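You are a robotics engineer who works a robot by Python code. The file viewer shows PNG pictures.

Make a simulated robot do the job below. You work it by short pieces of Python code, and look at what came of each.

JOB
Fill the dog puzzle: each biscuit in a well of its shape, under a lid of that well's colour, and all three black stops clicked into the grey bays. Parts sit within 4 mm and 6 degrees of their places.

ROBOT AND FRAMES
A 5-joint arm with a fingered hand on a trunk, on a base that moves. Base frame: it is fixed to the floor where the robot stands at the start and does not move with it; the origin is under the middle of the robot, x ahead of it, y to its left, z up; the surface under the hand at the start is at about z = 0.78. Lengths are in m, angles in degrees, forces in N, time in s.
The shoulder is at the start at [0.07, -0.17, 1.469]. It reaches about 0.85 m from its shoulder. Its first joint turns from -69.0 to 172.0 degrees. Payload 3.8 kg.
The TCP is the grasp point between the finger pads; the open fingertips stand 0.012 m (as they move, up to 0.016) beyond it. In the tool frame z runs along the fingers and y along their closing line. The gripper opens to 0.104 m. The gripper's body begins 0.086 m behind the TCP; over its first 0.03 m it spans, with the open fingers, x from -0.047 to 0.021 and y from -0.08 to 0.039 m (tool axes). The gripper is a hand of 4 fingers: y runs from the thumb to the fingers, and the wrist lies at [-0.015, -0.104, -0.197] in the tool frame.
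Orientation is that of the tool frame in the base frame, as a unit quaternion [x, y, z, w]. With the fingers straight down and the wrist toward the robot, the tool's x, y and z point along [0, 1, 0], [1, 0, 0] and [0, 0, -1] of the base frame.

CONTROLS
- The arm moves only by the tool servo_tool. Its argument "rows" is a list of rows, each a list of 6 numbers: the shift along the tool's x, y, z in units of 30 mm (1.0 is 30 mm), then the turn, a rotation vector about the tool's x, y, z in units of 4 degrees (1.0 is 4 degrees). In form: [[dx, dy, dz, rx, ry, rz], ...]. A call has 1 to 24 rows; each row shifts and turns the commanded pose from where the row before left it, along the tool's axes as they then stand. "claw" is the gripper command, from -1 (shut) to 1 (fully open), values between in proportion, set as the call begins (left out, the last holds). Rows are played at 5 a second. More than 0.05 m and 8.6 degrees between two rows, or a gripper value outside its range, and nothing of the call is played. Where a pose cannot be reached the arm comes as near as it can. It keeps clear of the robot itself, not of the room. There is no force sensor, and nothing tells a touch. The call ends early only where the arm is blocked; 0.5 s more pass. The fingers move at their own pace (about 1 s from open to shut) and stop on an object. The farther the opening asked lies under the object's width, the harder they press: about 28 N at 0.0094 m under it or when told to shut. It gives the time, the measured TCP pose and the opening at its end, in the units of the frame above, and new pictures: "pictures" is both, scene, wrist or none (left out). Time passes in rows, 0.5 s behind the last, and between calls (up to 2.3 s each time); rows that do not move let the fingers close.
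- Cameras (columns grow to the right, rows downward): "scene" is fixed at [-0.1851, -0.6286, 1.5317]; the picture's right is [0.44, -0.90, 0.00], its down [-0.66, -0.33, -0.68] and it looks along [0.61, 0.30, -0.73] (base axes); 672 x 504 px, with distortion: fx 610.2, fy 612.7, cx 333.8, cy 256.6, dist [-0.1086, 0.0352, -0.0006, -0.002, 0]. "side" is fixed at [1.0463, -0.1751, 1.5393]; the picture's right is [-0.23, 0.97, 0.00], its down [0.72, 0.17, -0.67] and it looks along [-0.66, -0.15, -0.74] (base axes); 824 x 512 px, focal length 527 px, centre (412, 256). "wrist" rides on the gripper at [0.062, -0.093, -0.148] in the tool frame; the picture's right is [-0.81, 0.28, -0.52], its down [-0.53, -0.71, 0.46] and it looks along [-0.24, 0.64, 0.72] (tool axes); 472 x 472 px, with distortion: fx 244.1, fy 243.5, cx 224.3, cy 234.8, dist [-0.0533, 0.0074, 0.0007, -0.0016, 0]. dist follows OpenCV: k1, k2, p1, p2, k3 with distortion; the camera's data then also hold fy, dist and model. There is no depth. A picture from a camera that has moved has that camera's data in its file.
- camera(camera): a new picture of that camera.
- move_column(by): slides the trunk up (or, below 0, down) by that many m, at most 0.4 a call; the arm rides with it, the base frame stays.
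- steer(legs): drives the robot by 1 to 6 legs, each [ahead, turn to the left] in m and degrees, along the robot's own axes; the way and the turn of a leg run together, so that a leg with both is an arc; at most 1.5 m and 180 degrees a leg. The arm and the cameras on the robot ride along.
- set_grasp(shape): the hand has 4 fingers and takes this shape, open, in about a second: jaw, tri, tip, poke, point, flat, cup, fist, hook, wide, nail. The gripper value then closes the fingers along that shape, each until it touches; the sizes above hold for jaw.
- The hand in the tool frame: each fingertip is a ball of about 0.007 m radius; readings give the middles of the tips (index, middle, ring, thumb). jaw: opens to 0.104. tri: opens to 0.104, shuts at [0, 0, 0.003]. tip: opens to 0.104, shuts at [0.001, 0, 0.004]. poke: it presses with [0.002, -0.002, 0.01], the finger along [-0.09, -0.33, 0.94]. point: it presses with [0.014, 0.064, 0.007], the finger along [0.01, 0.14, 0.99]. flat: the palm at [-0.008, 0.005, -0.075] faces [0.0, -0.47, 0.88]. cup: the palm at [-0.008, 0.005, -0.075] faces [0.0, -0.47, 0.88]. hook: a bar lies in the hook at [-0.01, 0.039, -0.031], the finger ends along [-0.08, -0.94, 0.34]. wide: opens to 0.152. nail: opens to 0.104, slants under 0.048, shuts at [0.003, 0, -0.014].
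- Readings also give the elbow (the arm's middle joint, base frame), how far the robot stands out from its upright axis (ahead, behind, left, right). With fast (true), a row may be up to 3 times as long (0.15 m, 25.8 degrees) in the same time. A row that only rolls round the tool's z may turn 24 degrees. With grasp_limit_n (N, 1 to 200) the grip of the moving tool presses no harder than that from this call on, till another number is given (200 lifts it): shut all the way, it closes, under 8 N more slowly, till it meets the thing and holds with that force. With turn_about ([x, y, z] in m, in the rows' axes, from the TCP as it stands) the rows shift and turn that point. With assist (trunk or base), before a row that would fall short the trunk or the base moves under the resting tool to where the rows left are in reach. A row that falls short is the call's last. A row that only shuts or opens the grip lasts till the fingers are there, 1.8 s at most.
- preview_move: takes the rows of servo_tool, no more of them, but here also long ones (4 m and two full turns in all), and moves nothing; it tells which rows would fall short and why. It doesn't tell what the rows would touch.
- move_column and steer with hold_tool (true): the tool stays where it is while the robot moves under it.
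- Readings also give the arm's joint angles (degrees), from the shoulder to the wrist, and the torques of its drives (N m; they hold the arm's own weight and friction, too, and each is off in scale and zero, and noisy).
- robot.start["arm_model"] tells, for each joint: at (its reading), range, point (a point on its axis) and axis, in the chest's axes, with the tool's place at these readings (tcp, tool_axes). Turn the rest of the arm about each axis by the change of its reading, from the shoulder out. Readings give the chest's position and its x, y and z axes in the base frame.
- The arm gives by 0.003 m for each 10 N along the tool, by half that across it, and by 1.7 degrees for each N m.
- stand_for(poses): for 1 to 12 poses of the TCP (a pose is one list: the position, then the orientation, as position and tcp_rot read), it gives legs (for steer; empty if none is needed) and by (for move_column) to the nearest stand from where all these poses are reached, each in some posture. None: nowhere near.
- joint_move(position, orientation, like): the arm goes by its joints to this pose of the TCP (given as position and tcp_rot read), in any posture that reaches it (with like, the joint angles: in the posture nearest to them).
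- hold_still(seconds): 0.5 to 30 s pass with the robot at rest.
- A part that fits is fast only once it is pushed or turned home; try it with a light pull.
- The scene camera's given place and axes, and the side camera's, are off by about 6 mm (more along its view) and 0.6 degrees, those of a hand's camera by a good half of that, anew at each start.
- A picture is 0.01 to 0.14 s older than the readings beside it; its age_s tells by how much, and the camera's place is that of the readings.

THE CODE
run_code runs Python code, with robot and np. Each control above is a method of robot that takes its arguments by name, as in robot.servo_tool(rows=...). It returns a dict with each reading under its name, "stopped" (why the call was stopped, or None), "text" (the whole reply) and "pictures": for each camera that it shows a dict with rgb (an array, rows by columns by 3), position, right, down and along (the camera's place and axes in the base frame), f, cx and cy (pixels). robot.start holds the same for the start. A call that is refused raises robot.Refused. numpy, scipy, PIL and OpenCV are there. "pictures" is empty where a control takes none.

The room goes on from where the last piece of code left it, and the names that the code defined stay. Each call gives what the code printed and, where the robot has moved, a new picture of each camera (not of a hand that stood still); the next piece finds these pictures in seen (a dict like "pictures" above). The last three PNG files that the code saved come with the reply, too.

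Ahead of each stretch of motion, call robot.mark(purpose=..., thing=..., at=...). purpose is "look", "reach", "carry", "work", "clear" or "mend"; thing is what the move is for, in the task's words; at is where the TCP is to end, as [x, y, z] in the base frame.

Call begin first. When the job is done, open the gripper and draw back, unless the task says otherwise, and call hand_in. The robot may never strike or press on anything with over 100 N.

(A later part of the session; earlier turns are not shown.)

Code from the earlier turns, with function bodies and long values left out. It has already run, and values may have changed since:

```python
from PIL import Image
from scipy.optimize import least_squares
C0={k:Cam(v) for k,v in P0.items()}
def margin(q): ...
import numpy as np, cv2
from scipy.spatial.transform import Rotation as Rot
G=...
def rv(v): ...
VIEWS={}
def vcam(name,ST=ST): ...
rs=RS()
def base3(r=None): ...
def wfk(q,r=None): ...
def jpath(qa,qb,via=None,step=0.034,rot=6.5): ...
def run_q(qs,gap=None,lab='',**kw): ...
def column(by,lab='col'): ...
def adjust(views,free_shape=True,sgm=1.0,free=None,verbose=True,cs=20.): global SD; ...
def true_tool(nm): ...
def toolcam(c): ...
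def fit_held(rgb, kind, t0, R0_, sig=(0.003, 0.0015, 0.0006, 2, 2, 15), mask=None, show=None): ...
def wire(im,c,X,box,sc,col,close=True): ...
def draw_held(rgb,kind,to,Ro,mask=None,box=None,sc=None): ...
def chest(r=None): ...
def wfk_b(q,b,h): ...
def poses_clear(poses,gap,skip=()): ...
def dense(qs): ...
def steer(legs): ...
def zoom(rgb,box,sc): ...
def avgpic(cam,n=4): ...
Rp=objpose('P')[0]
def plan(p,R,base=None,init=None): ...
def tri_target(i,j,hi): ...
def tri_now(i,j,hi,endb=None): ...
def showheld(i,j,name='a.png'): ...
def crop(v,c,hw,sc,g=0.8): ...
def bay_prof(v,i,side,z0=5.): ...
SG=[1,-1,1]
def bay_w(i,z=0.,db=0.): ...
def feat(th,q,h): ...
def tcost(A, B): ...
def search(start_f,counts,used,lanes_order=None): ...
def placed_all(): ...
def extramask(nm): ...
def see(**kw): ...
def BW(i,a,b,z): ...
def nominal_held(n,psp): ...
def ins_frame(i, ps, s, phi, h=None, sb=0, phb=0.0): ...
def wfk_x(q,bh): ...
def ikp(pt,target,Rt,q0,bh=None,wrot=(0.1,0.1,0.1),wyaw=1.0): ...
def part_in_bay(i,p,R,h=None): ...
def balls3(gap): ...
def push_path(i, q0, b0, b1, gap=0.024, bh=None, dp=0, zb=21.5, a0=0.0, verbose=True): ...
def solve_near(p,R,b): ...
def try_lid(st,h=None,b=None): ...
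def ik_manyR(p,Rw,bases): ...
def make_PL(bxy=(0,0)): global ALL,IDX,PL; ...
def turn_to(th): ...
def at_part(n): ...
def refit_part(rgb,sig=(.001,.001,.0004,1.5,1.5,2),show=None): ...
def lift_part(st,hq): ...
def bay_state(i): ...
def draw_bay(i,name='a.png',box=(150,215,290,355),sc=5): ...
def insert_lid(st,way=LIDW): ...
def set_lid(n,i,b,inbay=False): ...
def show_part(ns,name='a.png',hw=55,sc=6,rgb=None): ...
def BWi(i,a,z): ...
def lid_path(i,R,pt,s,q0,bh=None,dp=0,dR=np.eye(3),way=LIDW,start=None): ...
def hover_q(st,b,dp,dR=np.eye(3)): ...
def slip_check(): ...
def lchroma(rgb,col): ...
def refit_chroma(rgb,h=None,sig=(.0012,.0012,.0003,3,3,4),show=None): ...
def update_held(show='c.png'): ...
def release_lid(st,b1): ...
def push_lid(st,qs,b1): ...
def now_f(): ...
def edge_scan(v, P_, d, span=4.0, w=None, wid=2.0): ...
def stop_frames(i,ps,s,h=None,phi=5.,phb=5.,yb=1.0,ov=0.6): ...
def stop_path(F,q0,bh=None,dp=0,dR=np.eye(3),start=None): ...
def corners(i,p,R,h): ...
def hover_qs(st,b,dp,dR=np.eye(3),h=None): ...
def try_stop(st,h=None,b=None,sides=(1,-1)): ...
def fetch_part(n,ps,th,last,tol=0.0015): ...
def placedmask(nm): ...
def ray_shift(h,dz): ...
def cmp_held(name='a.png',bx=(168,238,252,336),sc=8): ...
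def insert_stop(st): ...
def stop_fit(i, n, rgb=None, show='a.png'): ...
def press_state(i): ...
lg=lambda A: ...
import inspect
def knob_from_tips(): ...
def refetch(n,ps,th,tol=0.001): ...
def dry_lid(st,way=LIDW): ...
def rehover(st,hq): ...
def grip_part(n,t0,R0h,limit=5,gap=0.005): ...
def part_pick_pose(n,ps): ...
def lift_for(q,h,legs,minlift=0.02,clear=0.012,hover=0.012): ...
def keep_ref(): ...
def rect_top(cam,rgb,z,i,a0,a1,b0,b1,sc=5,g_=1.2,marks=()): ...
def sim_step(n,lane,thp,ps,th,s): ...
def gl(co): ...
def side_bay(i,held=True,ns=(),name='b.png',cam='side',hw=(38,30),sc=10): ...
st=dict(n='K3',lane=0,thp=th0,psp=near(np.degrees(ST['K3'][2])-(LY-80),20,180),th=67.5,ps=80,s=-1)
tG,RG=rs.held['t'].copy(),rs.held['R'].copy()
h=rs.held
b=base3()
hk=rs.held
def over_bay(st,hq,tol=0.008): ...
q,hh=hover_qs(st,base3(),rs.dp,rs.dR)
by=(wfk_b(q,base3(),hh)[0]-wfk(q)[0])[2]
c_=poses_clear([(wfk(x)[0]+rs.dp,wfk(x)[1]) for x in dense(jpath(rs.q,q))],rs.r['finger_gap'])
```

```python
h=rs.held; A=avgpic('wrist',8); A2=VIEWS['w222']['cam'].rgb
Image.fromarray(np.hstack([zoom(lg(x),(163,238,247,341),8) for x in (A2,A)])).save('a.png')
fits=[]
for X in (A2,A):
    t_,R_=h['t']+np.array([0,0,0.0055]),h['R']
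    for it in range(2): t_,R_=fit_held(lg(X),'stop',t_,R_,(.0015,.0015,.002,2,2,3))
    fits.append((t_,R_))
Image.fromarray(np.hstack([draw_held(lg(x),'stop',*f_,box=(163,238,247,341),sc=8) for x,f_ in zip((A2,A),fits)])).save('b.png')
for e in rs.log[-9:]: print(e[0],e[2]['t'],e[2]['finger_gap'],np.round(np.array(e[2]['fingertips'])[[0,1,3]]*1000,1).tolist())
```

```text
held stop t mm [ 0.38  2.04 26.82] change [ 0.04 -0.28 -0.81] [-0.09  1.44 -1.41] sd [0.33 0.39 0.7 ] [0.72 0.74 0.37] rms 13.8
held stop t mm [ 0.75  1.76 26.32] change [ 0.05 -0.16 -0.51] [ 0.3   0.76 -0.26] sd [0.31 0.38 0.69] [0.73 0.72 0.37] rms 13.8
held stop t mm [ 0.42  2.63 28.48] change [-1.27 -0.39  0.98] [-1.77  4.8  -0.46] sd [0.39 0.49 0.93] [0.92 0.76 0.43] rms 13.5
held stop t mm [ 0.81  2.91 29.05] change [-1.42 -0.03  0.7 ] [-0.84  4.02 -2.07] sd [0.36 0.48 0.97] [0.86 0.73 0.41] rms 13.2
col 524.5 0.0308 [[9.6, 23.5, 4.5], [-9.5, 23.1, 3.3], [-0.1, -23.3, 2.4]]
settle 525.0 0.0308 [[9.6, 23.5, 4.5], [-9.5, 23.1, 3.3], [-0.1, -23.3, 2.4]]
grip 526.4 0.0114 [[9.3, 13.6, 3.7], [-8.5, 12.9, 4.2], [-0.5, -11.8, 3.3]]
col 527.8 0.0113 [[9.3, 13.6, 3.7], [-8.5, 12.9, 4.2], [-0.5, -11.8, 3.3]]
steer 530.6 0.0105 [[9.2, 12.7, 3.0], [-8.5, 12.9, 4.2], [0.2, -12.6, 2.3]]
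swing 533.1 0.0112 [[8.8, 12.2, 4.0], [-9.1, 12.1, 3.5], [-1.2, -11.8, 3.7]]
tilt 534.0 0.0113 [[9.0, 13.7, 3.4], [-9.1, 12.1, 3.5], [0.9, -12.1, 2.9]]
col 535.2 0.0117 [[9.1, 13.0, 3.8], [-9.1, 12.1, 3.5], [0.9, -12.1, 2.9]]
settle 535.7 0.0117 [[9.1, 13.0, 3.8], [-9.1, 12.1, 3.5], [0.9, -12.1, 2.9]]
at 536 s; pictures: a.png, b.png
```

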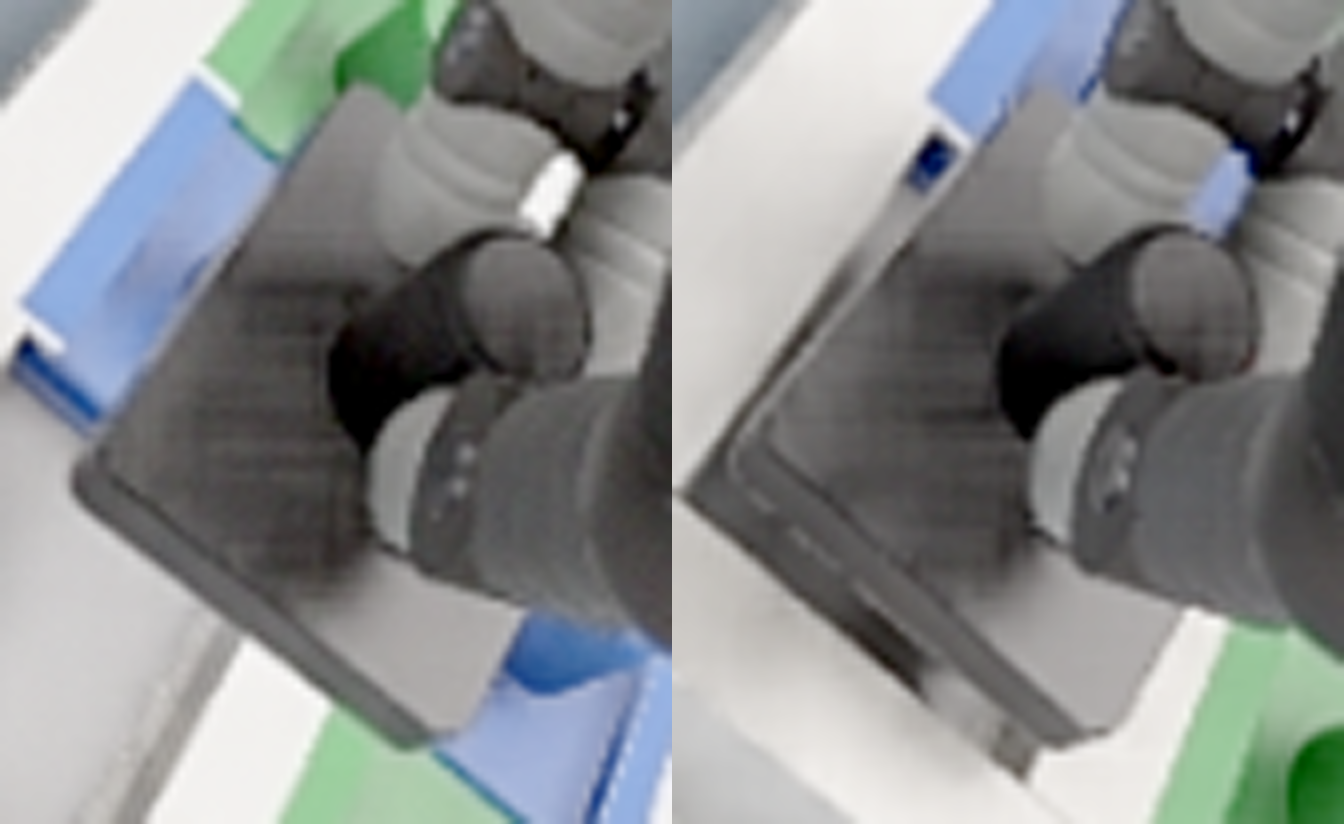

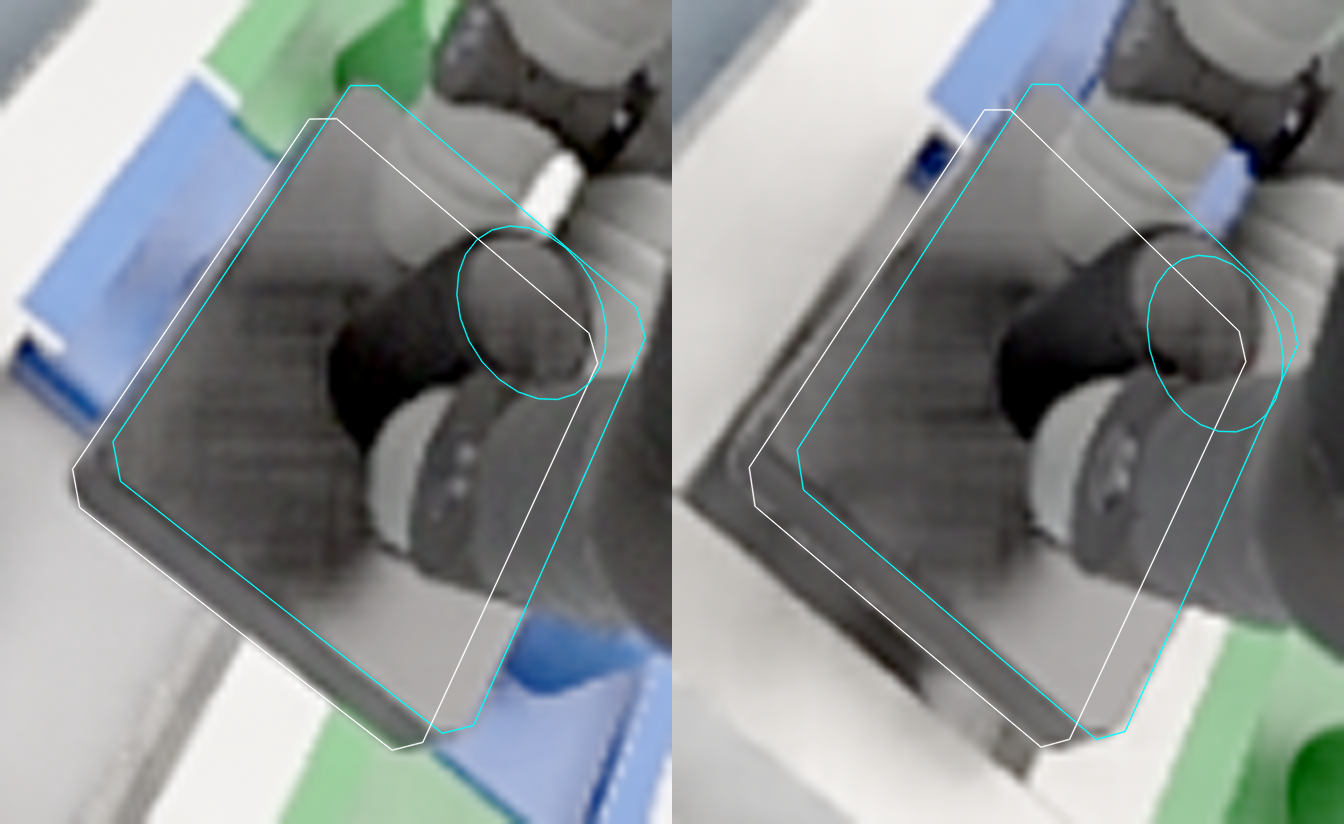

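```python
def gridzoom(X,bx,sc):
    im=np.ascontiguousarray(zoom(X,bx,sc))
    for u in range(bx[0]+(-bx[0])%10,bx[2],10):
        for v in range(bx[1]+(-bx[1])%10,bx[3],10): cv2.circle(im,(int((u-bx[0]+.5)*sc),int((v-bx[1]+.5)*sc)),1,(255,0,255),-1)
    return im
A=avgpic('wrist',16)
lg2=lambda X:np.uint8(np.clip((np.log(X.astype(float)+4)-3.0)/2.0,0,1)*255)
Image.fromarray(zoom(lg2(A),(163,240,247,340),12)).save('a.png')
```

```text
at 536 s; pictures: a.png
```

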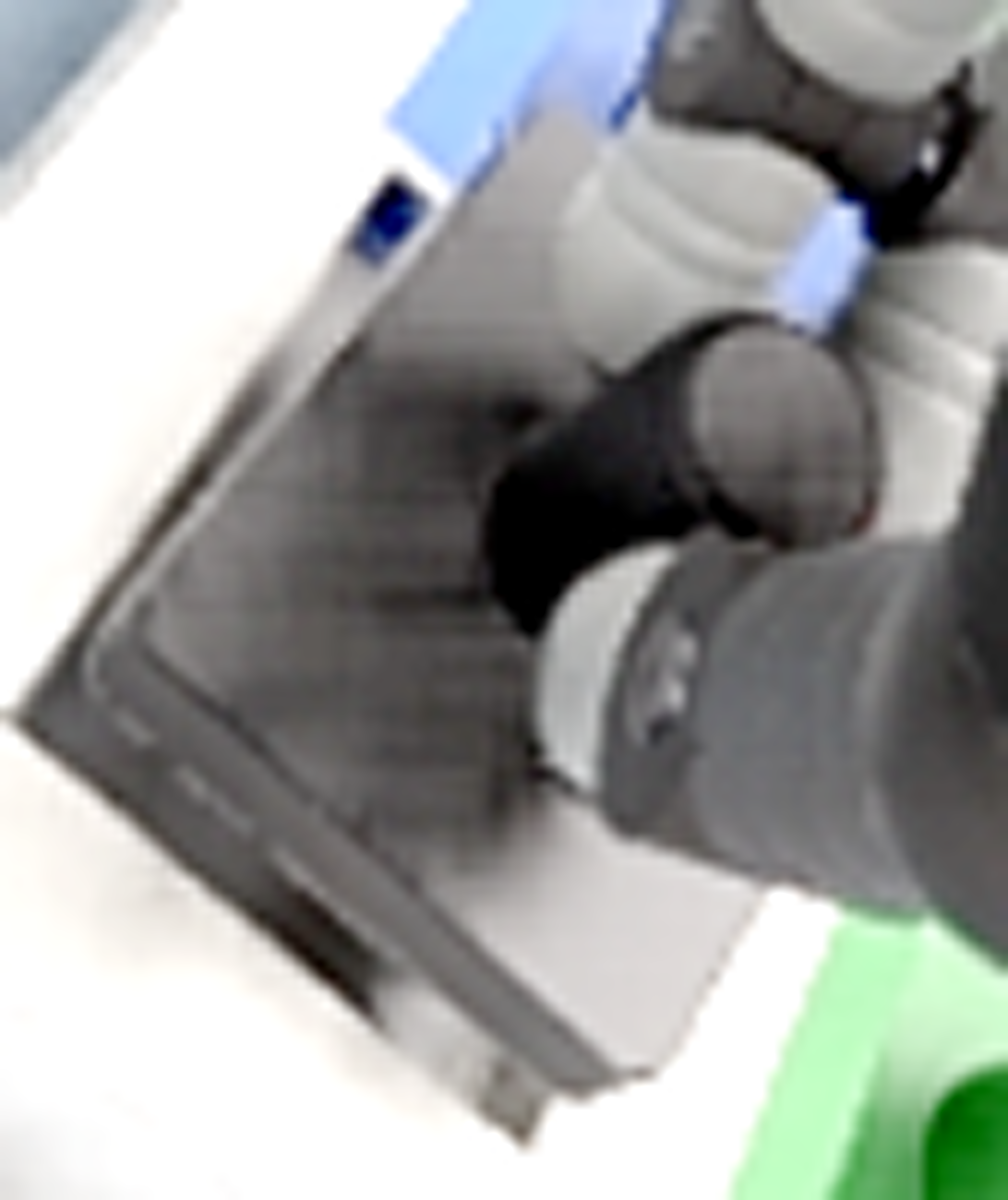

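```python
tc=toolcam(C0['wrist'])
def stop_marks(t0_,R0_,E,knob,org,sc,zsd=0.003):
    px=lambda P:np.array(org)+(np.array(P,float)+.5)/sc-.5
    L,W,T,H=G['stL']/2,G['stW']/2,G['stT'],G['stH']; cand={}
    for z in (0,T):
        for s_ in (1,-1): cand[('end',s_,z)]=np.array([[s_*L,-W,z],[s_*L,W,z]]); cand[('side',s_,z)]=np.array([[-L,s_*W,z],[L,s_*W,z]])
    def dist(seg,P,t,R):
        X=np.linspace(seg[0],seg[1],9)@R.T+t; uv=tc.proj(X); out=[]
        for p in P:
            k=int(np.clip(np.argmin(np.linalg.norm((uv[1:]+uv[:-1])/2-p,axis=1)),0,7)); d=uv[k+1]-uv[k]; d/=np.linalg.norm(d); out.append(d[0]*(p-uv[k])[1]-d[1]*(p-uv[k])[0])
        return np.array(out)
    segs=[]
    for top,P,w in E:
        P=px(P); ks=[k for k in cand if (k[2]>0)==top]; k=min(ks,key=lambda k:np.abs(dist(cand[k],P,t0_,R0_)).mean()); segs.append((cand[k],P,w))
    kb=knob_from_tips()
    def f(x):
        R=rv(x[3:])@R0_; t=t0_+x[:3]; ax=t+R[:,2]*(0.0035-t[2])/R[2,2]
        return np.r_[np.concatenate([dist(s_,P,t,R)*w/np.sqrt(len(P))/0.25 for s_,P,w in segs]),(tc.proj(t+R[:,2]*H)-px(knob))/0.3,(ax[:2]-kb[:2])/0.0008,x[2]/zsd,x[3:]/0.1]
    r_=least_squares(f,np.zeros(6),x_scale=[1e-3]*3+[.02]*3); x=r_.x; sd=np.sqrt(np.diag(np.linalg.inv(r_.jac.T@r_.jac)))
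    print('t',np.round((t0_+x[:3])*1000,2),'rot change',np.round(np.degrees(x[3:]),2),'sd',np.round(sd[:3]*1000,2),np.round(np.degrees(sd[3:]),2),'res',np.round(r_.fun,1))
    return t0_+x[:3],rv(x[3:])@R0_
E=[(False,[(100,712),(210,805),(325,905),(440,1000),(548,1092)],1),(True,[(150,645),(240,725),(340,820),(420,885),(520,975),(610,1065)],1),(True,[(150,605),(330,370),(470,195)],0.7),(False,[(90,635),(200,487),(290,370)],0.5),(True,[(678,1048),(718,973),(762,893)],1),(True,[(575,110),(605,135)],0.5)]
t_,R_=stop_marks(h['t']+[0.0003,0,0.005],rv([0,0,np.radians(-1)])@h['R'],E,(778,432),(163,240),12)
Image.fromarray(draw_held(lg2(A),'stop',t_,R_,box=(163,240,247,340),sc=10)).save('a.png')
hN=dict(h,t=t_,R=R_); print(np.round(corners(0,*true_tool(rs.view),hN),1).tolist(),part_in_bay(0,*true_tool(rs.view),hN))
keep=rs.held; rs.held=hN; side_bay(0); rs.held=keep
```

```text
t [ 1.39  1.72 26.96] rot change [1.09 1.22 3.1 ] sd [0.36 0.37 0.62] [0.71 0.76 0.6 ] res [ 0.7  0.4  0.3 -0.2 -0.4 -1.  -0.9 -0.1 -0.6 -0.4  0.8 -1.  -0.4 -0.6  0.3  0.9  1.2 -0.  -0.  -0.3 -0.  -0.3  0.8 -0.1  0.4  1.  -0.1  0.2  0.2  0.5]
[[24.7, 27.6, 19.4], [21.8, -26.8, 15.7], [-18.6, 30.0, 16.4], [-21.4, -24.3, 12.7]] (array([ 1.6459,  1.6145, 16.0493]), array([ 3.8019, -4.1303, -3.1232]))
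at 536 s; pictures: a.png, b.png
```

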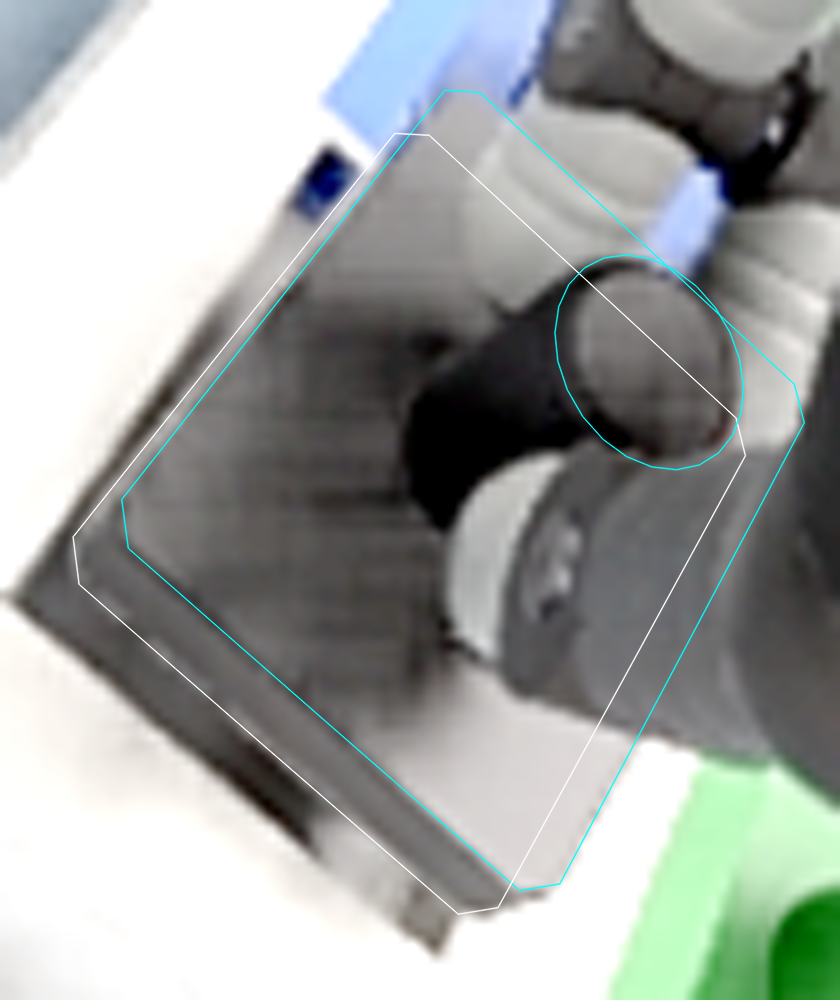

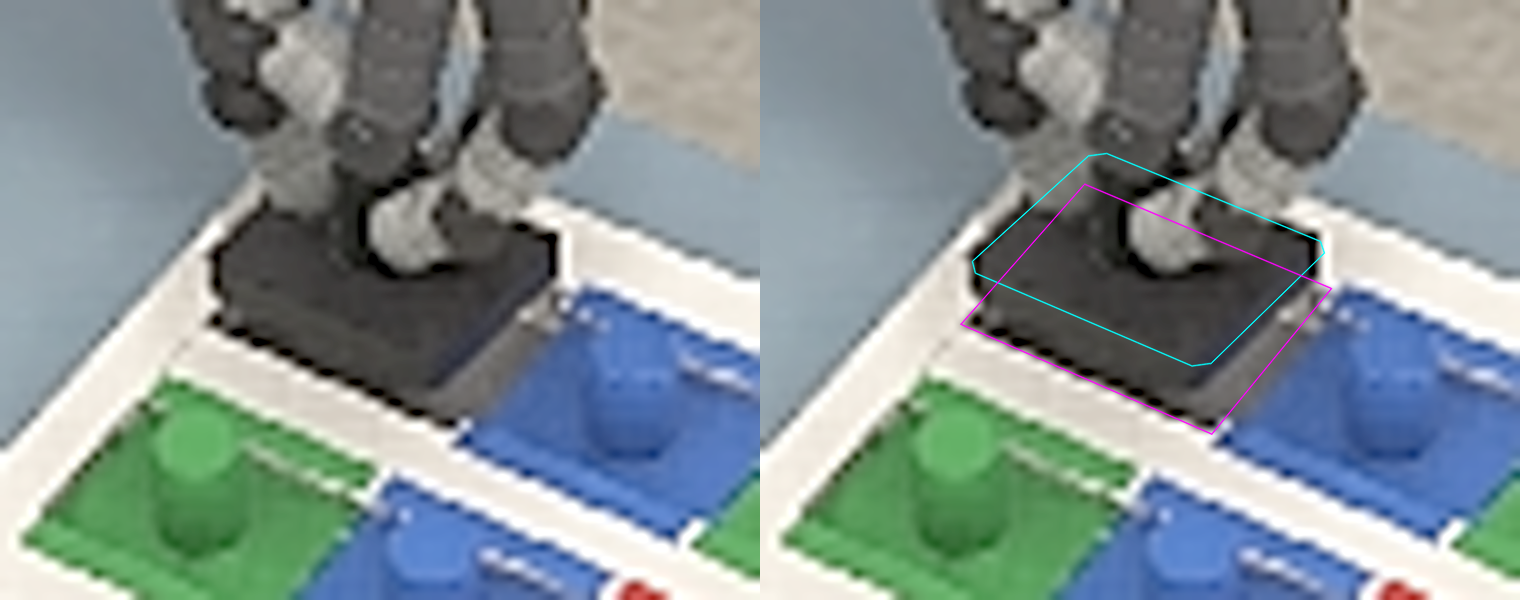

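```python
rs.held=hN; rs.rgb_l=A
def dry_stop(st):
    i=st['lane']; F=stop_frames(i,st['ps'],st['s']); pT,RT=true_tool(rs.view)
    qs=stop_path(F,rs.q.copy(),None,rs.dp,rs.dR,start=(pT+RT@F[0][2],RT))
    for k in (0,1,2,3,4,7,10,12,15): p_,R_=wfk(qs[k]); print(k,np.round(part_in_bay(i,p_+rs.dp,rs.dR@R_)[1],1),np.round(corners(i,p_+rs.dp,rs.dR@R_,rs.held),1).tolist())
    print('margin %.1f'%min(margin(q) for q in qs)); q,hh=hover_qs(st,base3(),rs.dp,rs.dR); print('best trunk %.3f now %.3f'%(hh,chest()[0][2]))
dry_stop(st)
# check the view's fit on the rim
c=vcam(rs.view); Image.fromarray(np.vstack([rect_top(c,A,10.2,0,-45,160,-45,60,6,g_=1.0,marks=[('l',27.9),('l',-27.9)])])).save('a.png')
for nm,P_,d,w in (('near wall',BW(0,-22.4,-15,10.2),Rp[:,0],Rp[:,1]),('near wall',BW(0,-22.4,18,10.2),Rp[:,0],Rp[:,1]),('end wall',BW(0,-12,-27.9,10.2),Rp[:,1],Rp[:,0]),('end wall',BW(0,5,-27.9,10.2),Rp[:,1],Rp[:,0]),('lane2 end',BW(2,-10,-27.9,10.2),Rp[:,1],Rp[:,0]),('lane2 end',BW(2,10,-27.9,10.2),Rp[:,1],Rp[:,0]),('lane2 near',BW(2,-22.4,-10,10.2),Rp[:,0],Rp[:,1]),('lane2 far',BW(2,22.4,-20,10.2),Rp[:,0],Rp[:,1])):
    print(nm,edge_scan(rs.view,P_,d,2.5,w))
```

```text
0 [ 3.8 -4.1 -3.1] [[24.7, 27.6, 19.4], [21.8, -26.8, 15.7], [-18.6, 30.0, 16.4], [-21.4, -24.3, 12.7]]
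1 [ 3.8 -4.7 -2.6] [[24.6, 27.8, 18.5], [22.3, -26.6, 14.8], [-18.6, 29.8, 15.0], [-20.9, -24.5, 11.3]]
2 [ 3.9 -5.3 -2. ] [[24.4, 27.9, 17.8], [22.6, -26.5, 14.1], [-18.8, 29.5, 13.8], [-20.6, -24.9, 10.1]]
3 [ 3.9 -5.9 -1.5] [[24.1, 27.9, 17.1], [22.9, -26.5, 13.3], [-19.1, 29.2, 12.7], [-20.3, -25.2, 8.9]]
4 [ 3.9 -6.5 -0.9] [[23.8, 28.0, 16.4], [23.2, -26.4, 12.6], [-19.3, 28.9, 11.5], [-19.9, -25.5, 7.7]]
7 [ 3.8 -6.6 -0.9] [[21.2, 25.4, 16.0], [20.6, -29.0, 12.4], [-21.9, 26.3, 11.1], [-22.5, -28.1, 7.4]]
10 [ 0.6 -5.1 -0.6] [[21.2, 26.1, 11.4], [20.7, -28.4, 10.9], [-22.0, 26.6, 7.6], [-22.5, -28.0, 7.0]]
12 [ 0.2 -5.3  0. ] [[20.5, 26.9, 10.6], [20.5, -27.6, 10.4], [-22.8, 26.9, 6.6], [-22.7, -27.6, 6.4]]
15 [-0.3 -6.   0. ] [[21.0, 27.2, 6.0], [21.0, -27.3, 6.3], [-22.1, 27.2, 1.5], [-22.1, -27.3, 1.8]]
margin 4.4
best trunk 1.413 now 1.414
near wall 0.3000000000000025
near wall 0.2000000000000024
end wall 0.10000000000000231
end wall 0.10000000000000231
lane2 end 0.5000000000000027
lane2 end 0.5000000000000027
lane2 near -0.29999999999999805
lane2 far -0.19999999999999796
at 536 s; pictures: a.png
```

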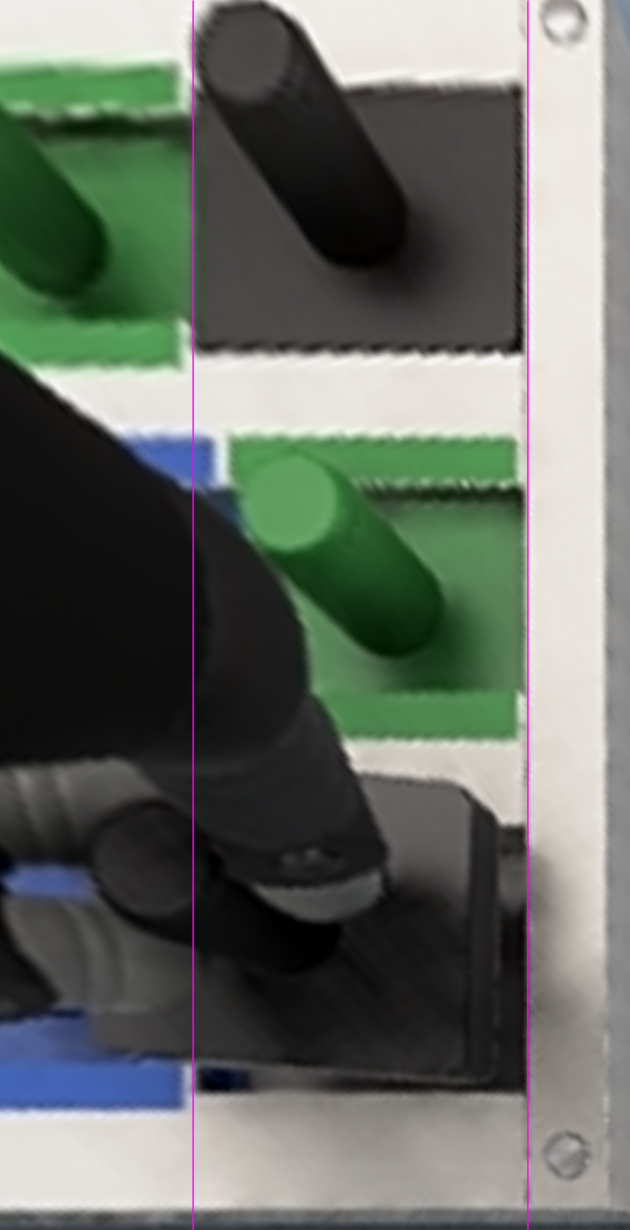

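```python
insert_stop(st); side_bay(0,name='c.png')
```

```text
[ 3.9 -6.5 -0.9] [[23.8, 28.0, 16.4], [23.2, -26.4, 12.6], [-19.3, 28.9, 11.5], [-19.9, -25.5, 7.7]]
[ 3.8 -6.6 -0.9] [[21.2, 25.4, 16.0], [20.6, -29.0, 12.4], [-21.9, 26.3, 11.1], [-22.5, -28.1, 7.4]]
[ 0.6 -5.1 -0.6] [[21.2, 26.1, 11.4], [20.7, -28.4, 10.9], [-22.0, 26.6, 7.6], [-22.5, -28.0, 7.0]]
[-0.3 -6.   0. ] [[21.0, 27.2, 6.0], [21.0, -27.3, 6.3], [-22.1, 27.2, 1.5], [-22.1, -27.3, 1.8]]
margin 4.4
[insert] t 539 [ 0.3518 -0.3474  0.8339] psi 85.3 err [3.3 2.4 3.4] h 1.414 gap 0.0117
  w224  | true [ 0.3518 -0.3474  0.8339] psi 85.33 -cmd [3.3 2.4 3.4] [0.04 0.05 0.12]
part in bay (across, along, up) [ 0.51 -1.32  7.65] rot [-0.47 -5.6   0.18]
[[22.0, 26.0, 9.5], [22.2, -28.5, 10.0], [-21.2, 25.9, 5.3], [-21.0, -28.7, 5.8]]
[[0.0079, 0.0135, 0.0031], [-0.01, 0.0121, 0.0031], [-0.025, -0.0044, -0.0661], [-0.0014, -0.0123, 0.0035]] [-13.9, 0.72, 0.55, -1.25, 0.05, -0.53, -0.03]
at 539 s; pictures: scene, wrist, side, a.png, b.png, c.png
```

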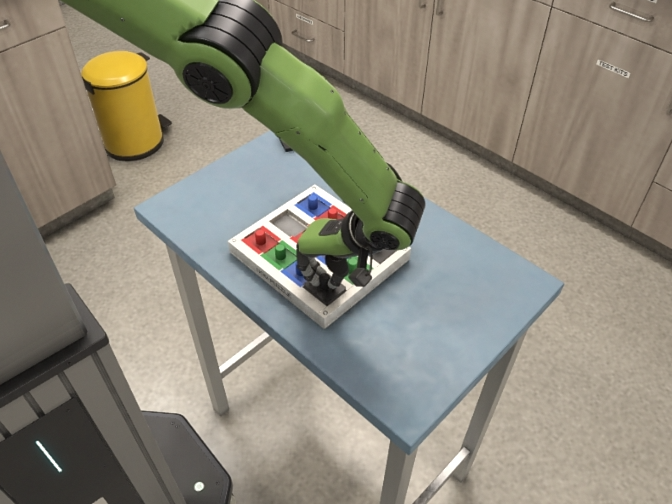

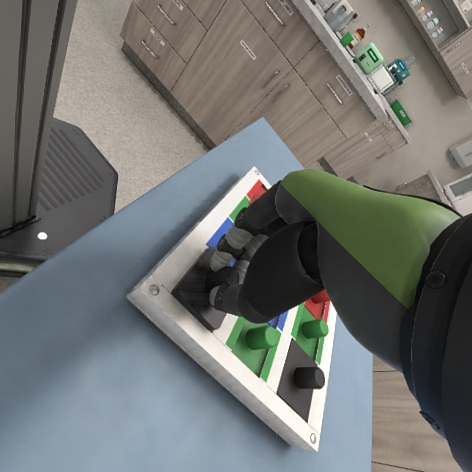

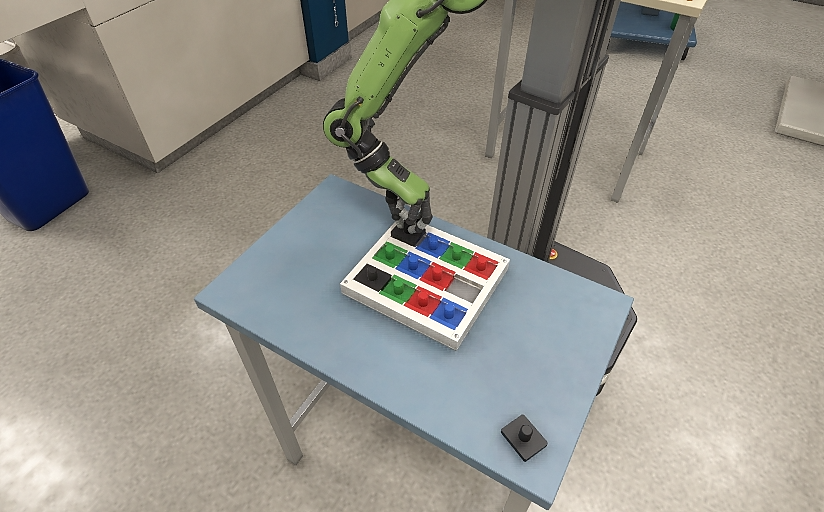

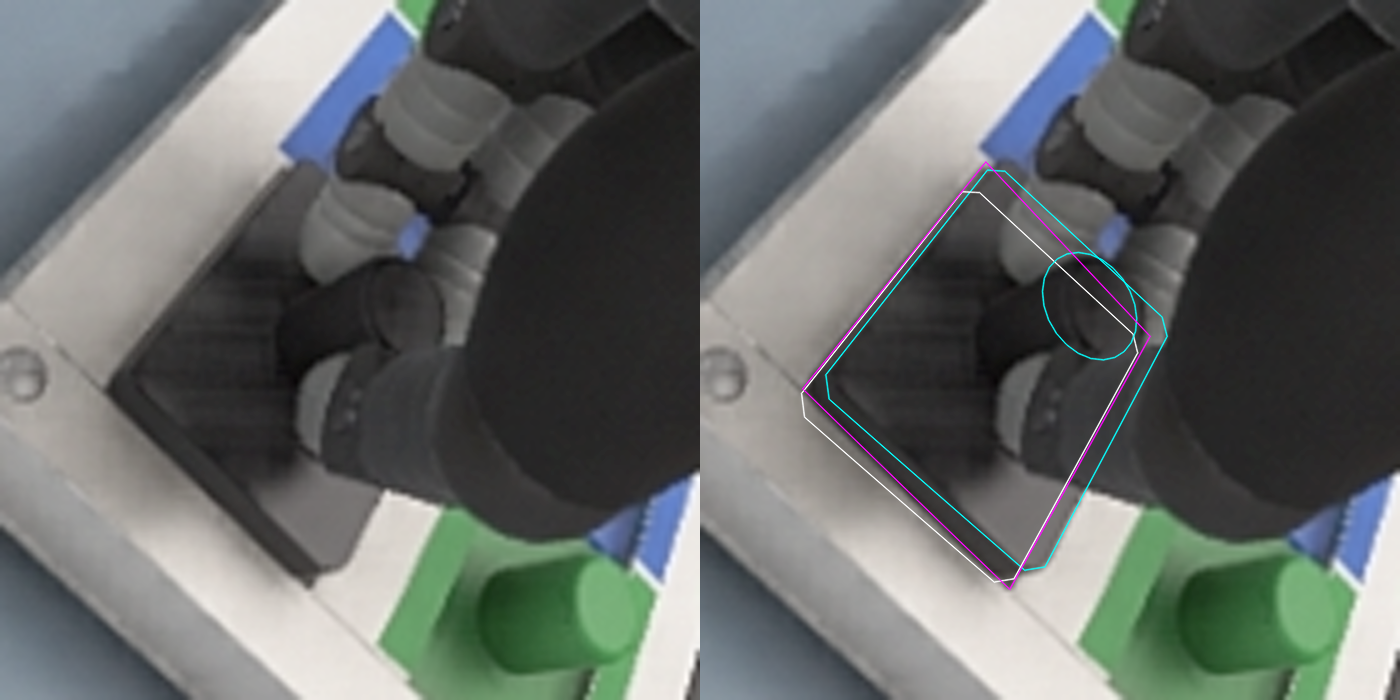

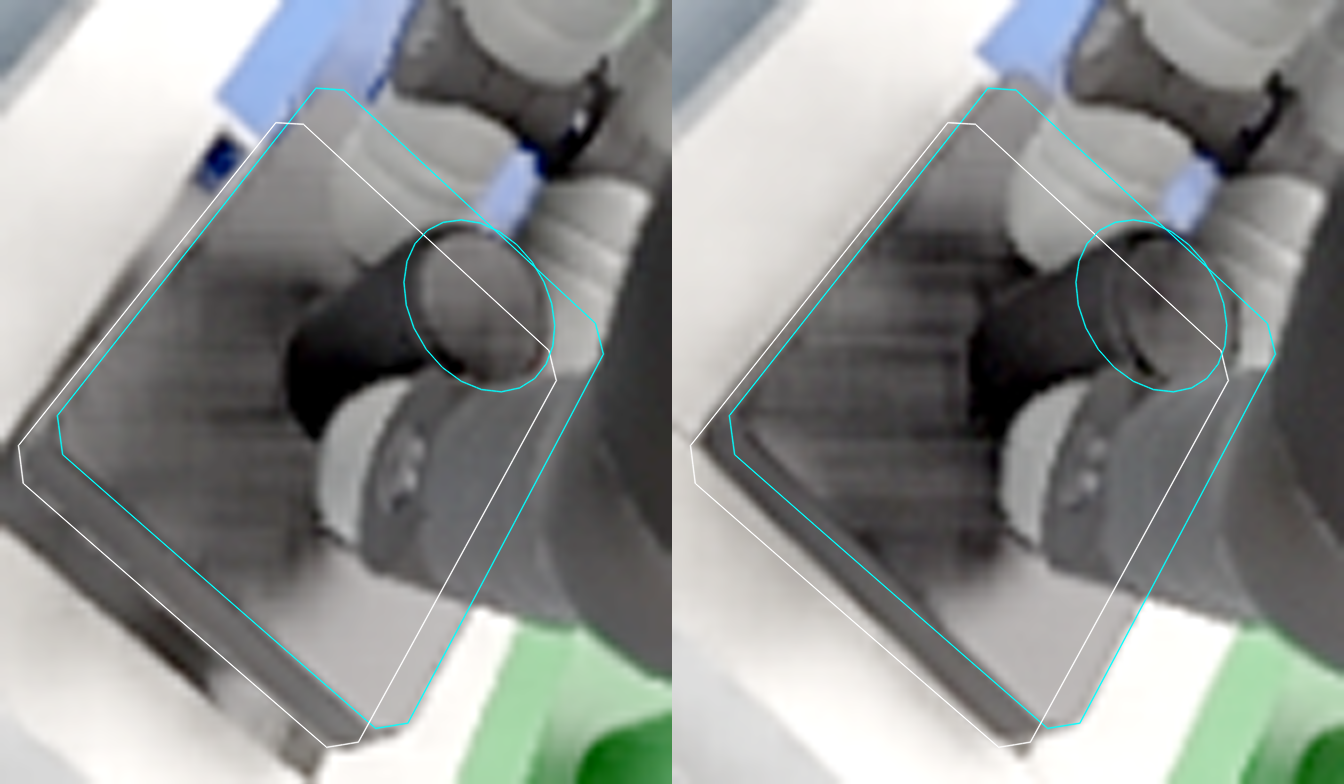

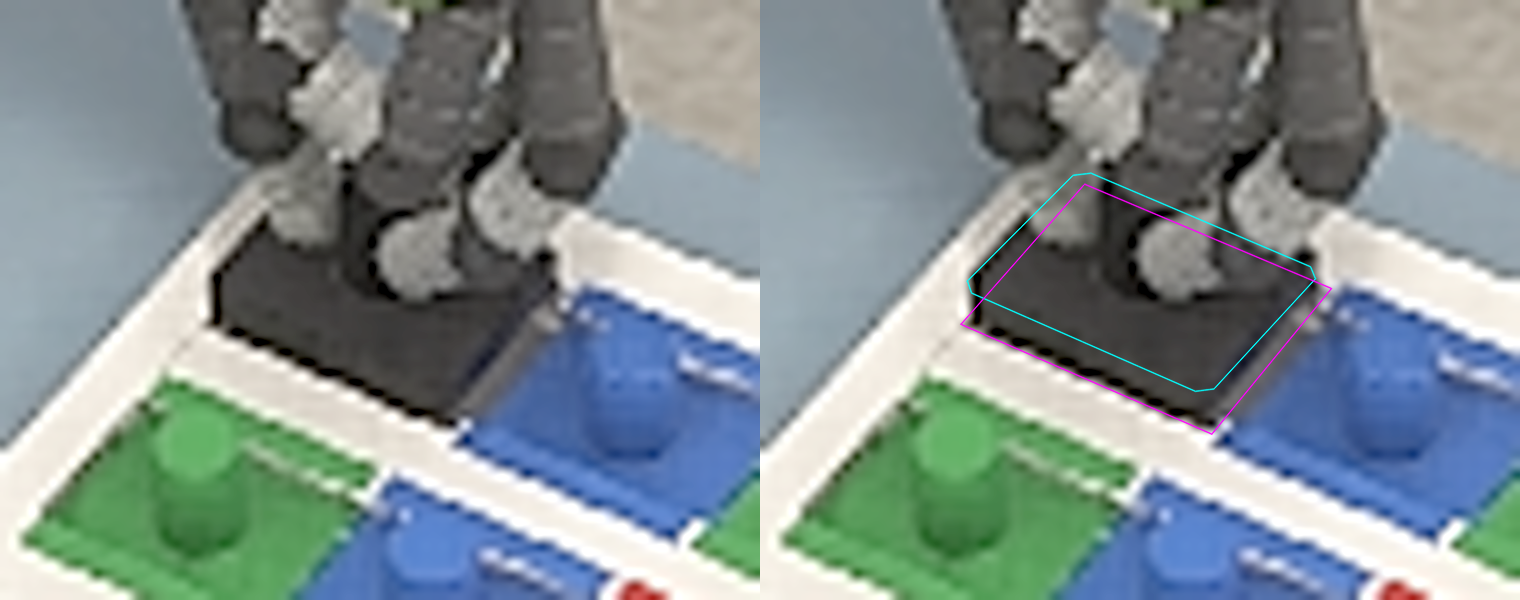

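```python
src=inspect.getsource(adjust).replace("b.frac<(0.15 if kind=='puz' else 0.5)","b.frac<(FRAC if kind=='puz' else 0.5)"); FRAC=0.05; exec(src)
dp_free=np.array([0.0025,0.004,-0.0003])
see(); A=avgpic('wrist',16)
def rim_check(i=0):
    o=[]
    for nm,P_,d,w in (('near',BW(i,-22.4,-15,10.2),Rp[:,0],Rp[:,1]),('near',BW(i,-22.4,18,10.2),Rp[:,0],Rp[:,1]),('end',BW(i,-12,-27.9*SG[i],10.2),Rp[:,1],Rp[:,0]),('end',BW(i,5,-27.9*SG[i],10.2),Rp[:,1],Rp[:,0]),('2end',BW(2,-10,-27.9,10.2),Rp[:,1],Rp[:,0]),('2end',BW(2,10,-27.9,10.2),Rp[:,1],Rp[:,0]),('2near',BW(2,-22.4,-10,10.2),Rp[:,0],Rp[:,1]),('2far',BW(2,22.4,-20,10.2),Rp[:,0],Rp[:,1])):
        o.append('%s %.1f'%(nm,edge_scan(rs.view,P_,d,2.5,w)))
    print(', '.join(o))
rim_check(); bay_state(0)
c=vcam(rs.view); Image.fromarray(rect_top(c,A,10.2,0,-45,160,-45,60,6,g_=1.0,marks=[('l',27.9),('l',-27.9)])).save('b.png')
Image.fromarray(zoom(lg2(A),(163,240,247,340),12)).save('a.png')
```

```text
w225 P0:8 P1:5 P2:5 | true [ 0.3519 -0.347   0.8335] psi 85.12 -cmd [3.4 2.9 3.1] [ 0.31 -0.04 -0.08]
near -0.4, near -0.3, end -0.2, end -0.2, 2end -0.2, 2end -0.2, 2near -0.8, 2far -0.9
part in bay (across, along, up) [ 0.45 -0.76  7.27] rot [-0.19 -5.6  -0.04]
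at 539 s; pictures: b.png, a.png
```

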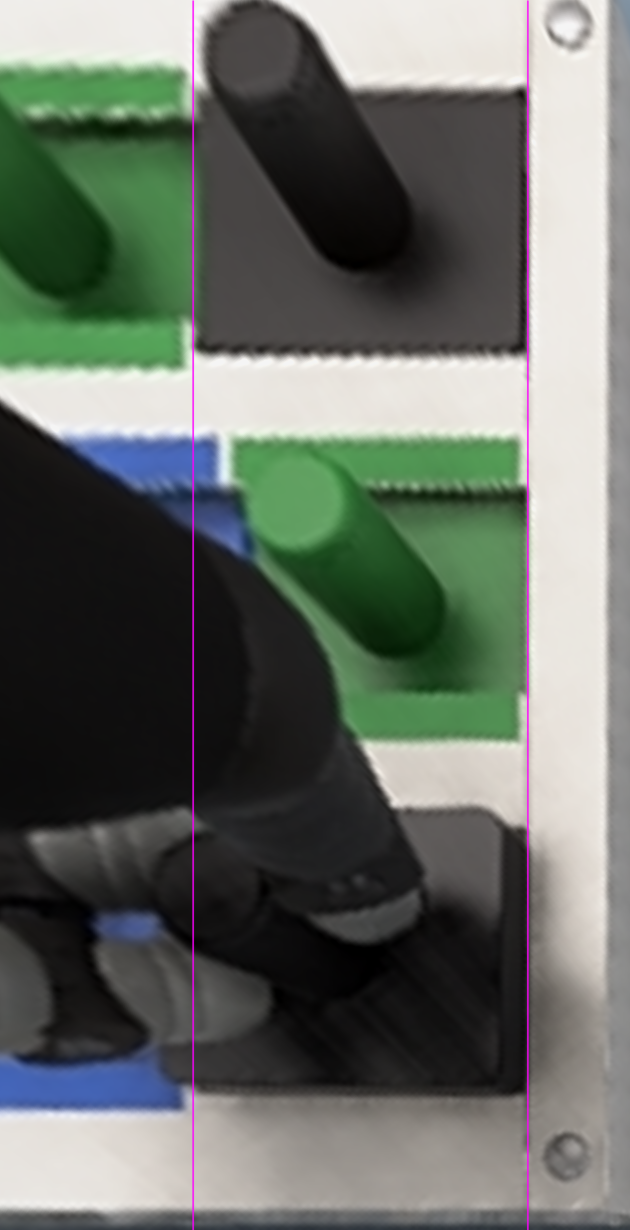

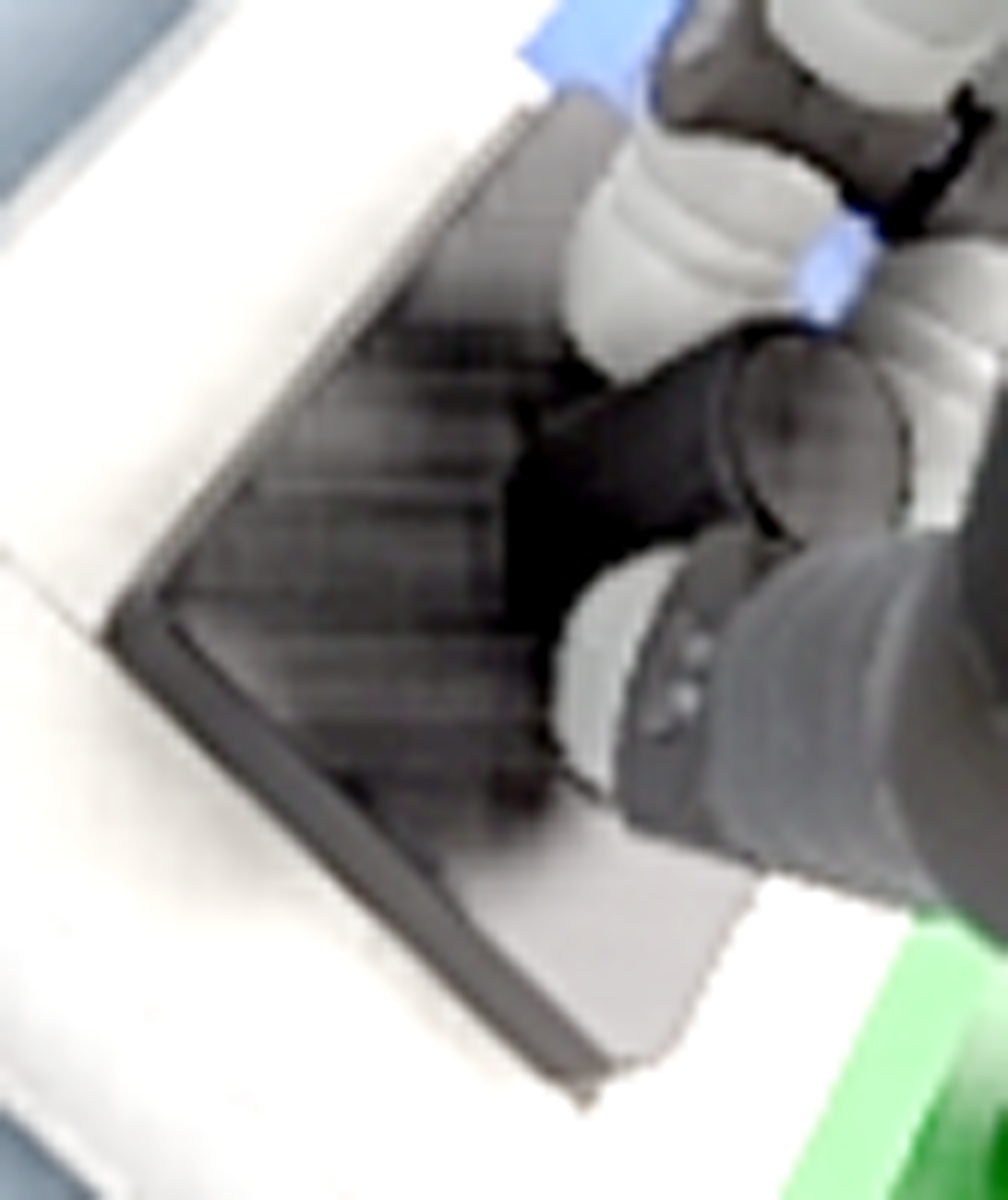

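```python
h=rs.held
E=[(True,[(175,635),(300,755),(435,875),(520,975),(600,1055)],1),(True,[(165,595),(245,490),(360,345),(430,240),(540,125)],0.8),(True,[(675,1040),(715,965),(760,885)],1),(True,[(590,90),(615,110)],0.6)]
t_,R_=stop_marks(h['t']+[0,0,-0.002],h['R'],E,(818,440),(163,240),12)
hN=dict(h,t=t_,R=R_); print(np.round(corners(0,*true_tool(rs.view),hN),1).tolist(),part_in_bay(0,*true_tool(rs.view),hN))
im=draw_held(lg2(A),'stop',t_,R_,box=(163,240,247,340),sc=10)
wire(im,vcam(rs.view),np.array([BW(0,a,b,10.2) for a,b in((22.4,27.9),(22.4,-27.9),(-22.4,-27.9),(-22.4,27.9))]),np.array((163,240,247,340)),10,(255,0,255))
Image.fromarray(im).save('a.png')
keep=rs.held; rs.held=hN; side_bay(0); side_bay(0,name='c.png',cam='scene'); rs.held=keep
```

```text
t [ 2.21  1.68 25.31] rot change [-0.17  5.14  0.8 ] sd [0.41 0.49 0.65] [0.73 0.79 0.66] res [ 0.3 -0.  -1.4  0.4  0.6 -0.9 -0.5 -0.4  0.9 -0.8  0.3  0.4 -0.   0.3 -0.3  0.1  0.4 -0.1  0.8  0.1 -0.   0.9  0.1]
[[21.5, 26.0, 8.5], [20.9, -28.6, 9.6], [-21.9, 26.5, 8.1], [-22.5, -28.1, 9.1]] (array([-0.5184, -1.0542,  8.8136]), array([-1.1299, -0.525 , -0.6813]))
at 539 s; pictures: a.png, b.png, c.png
```

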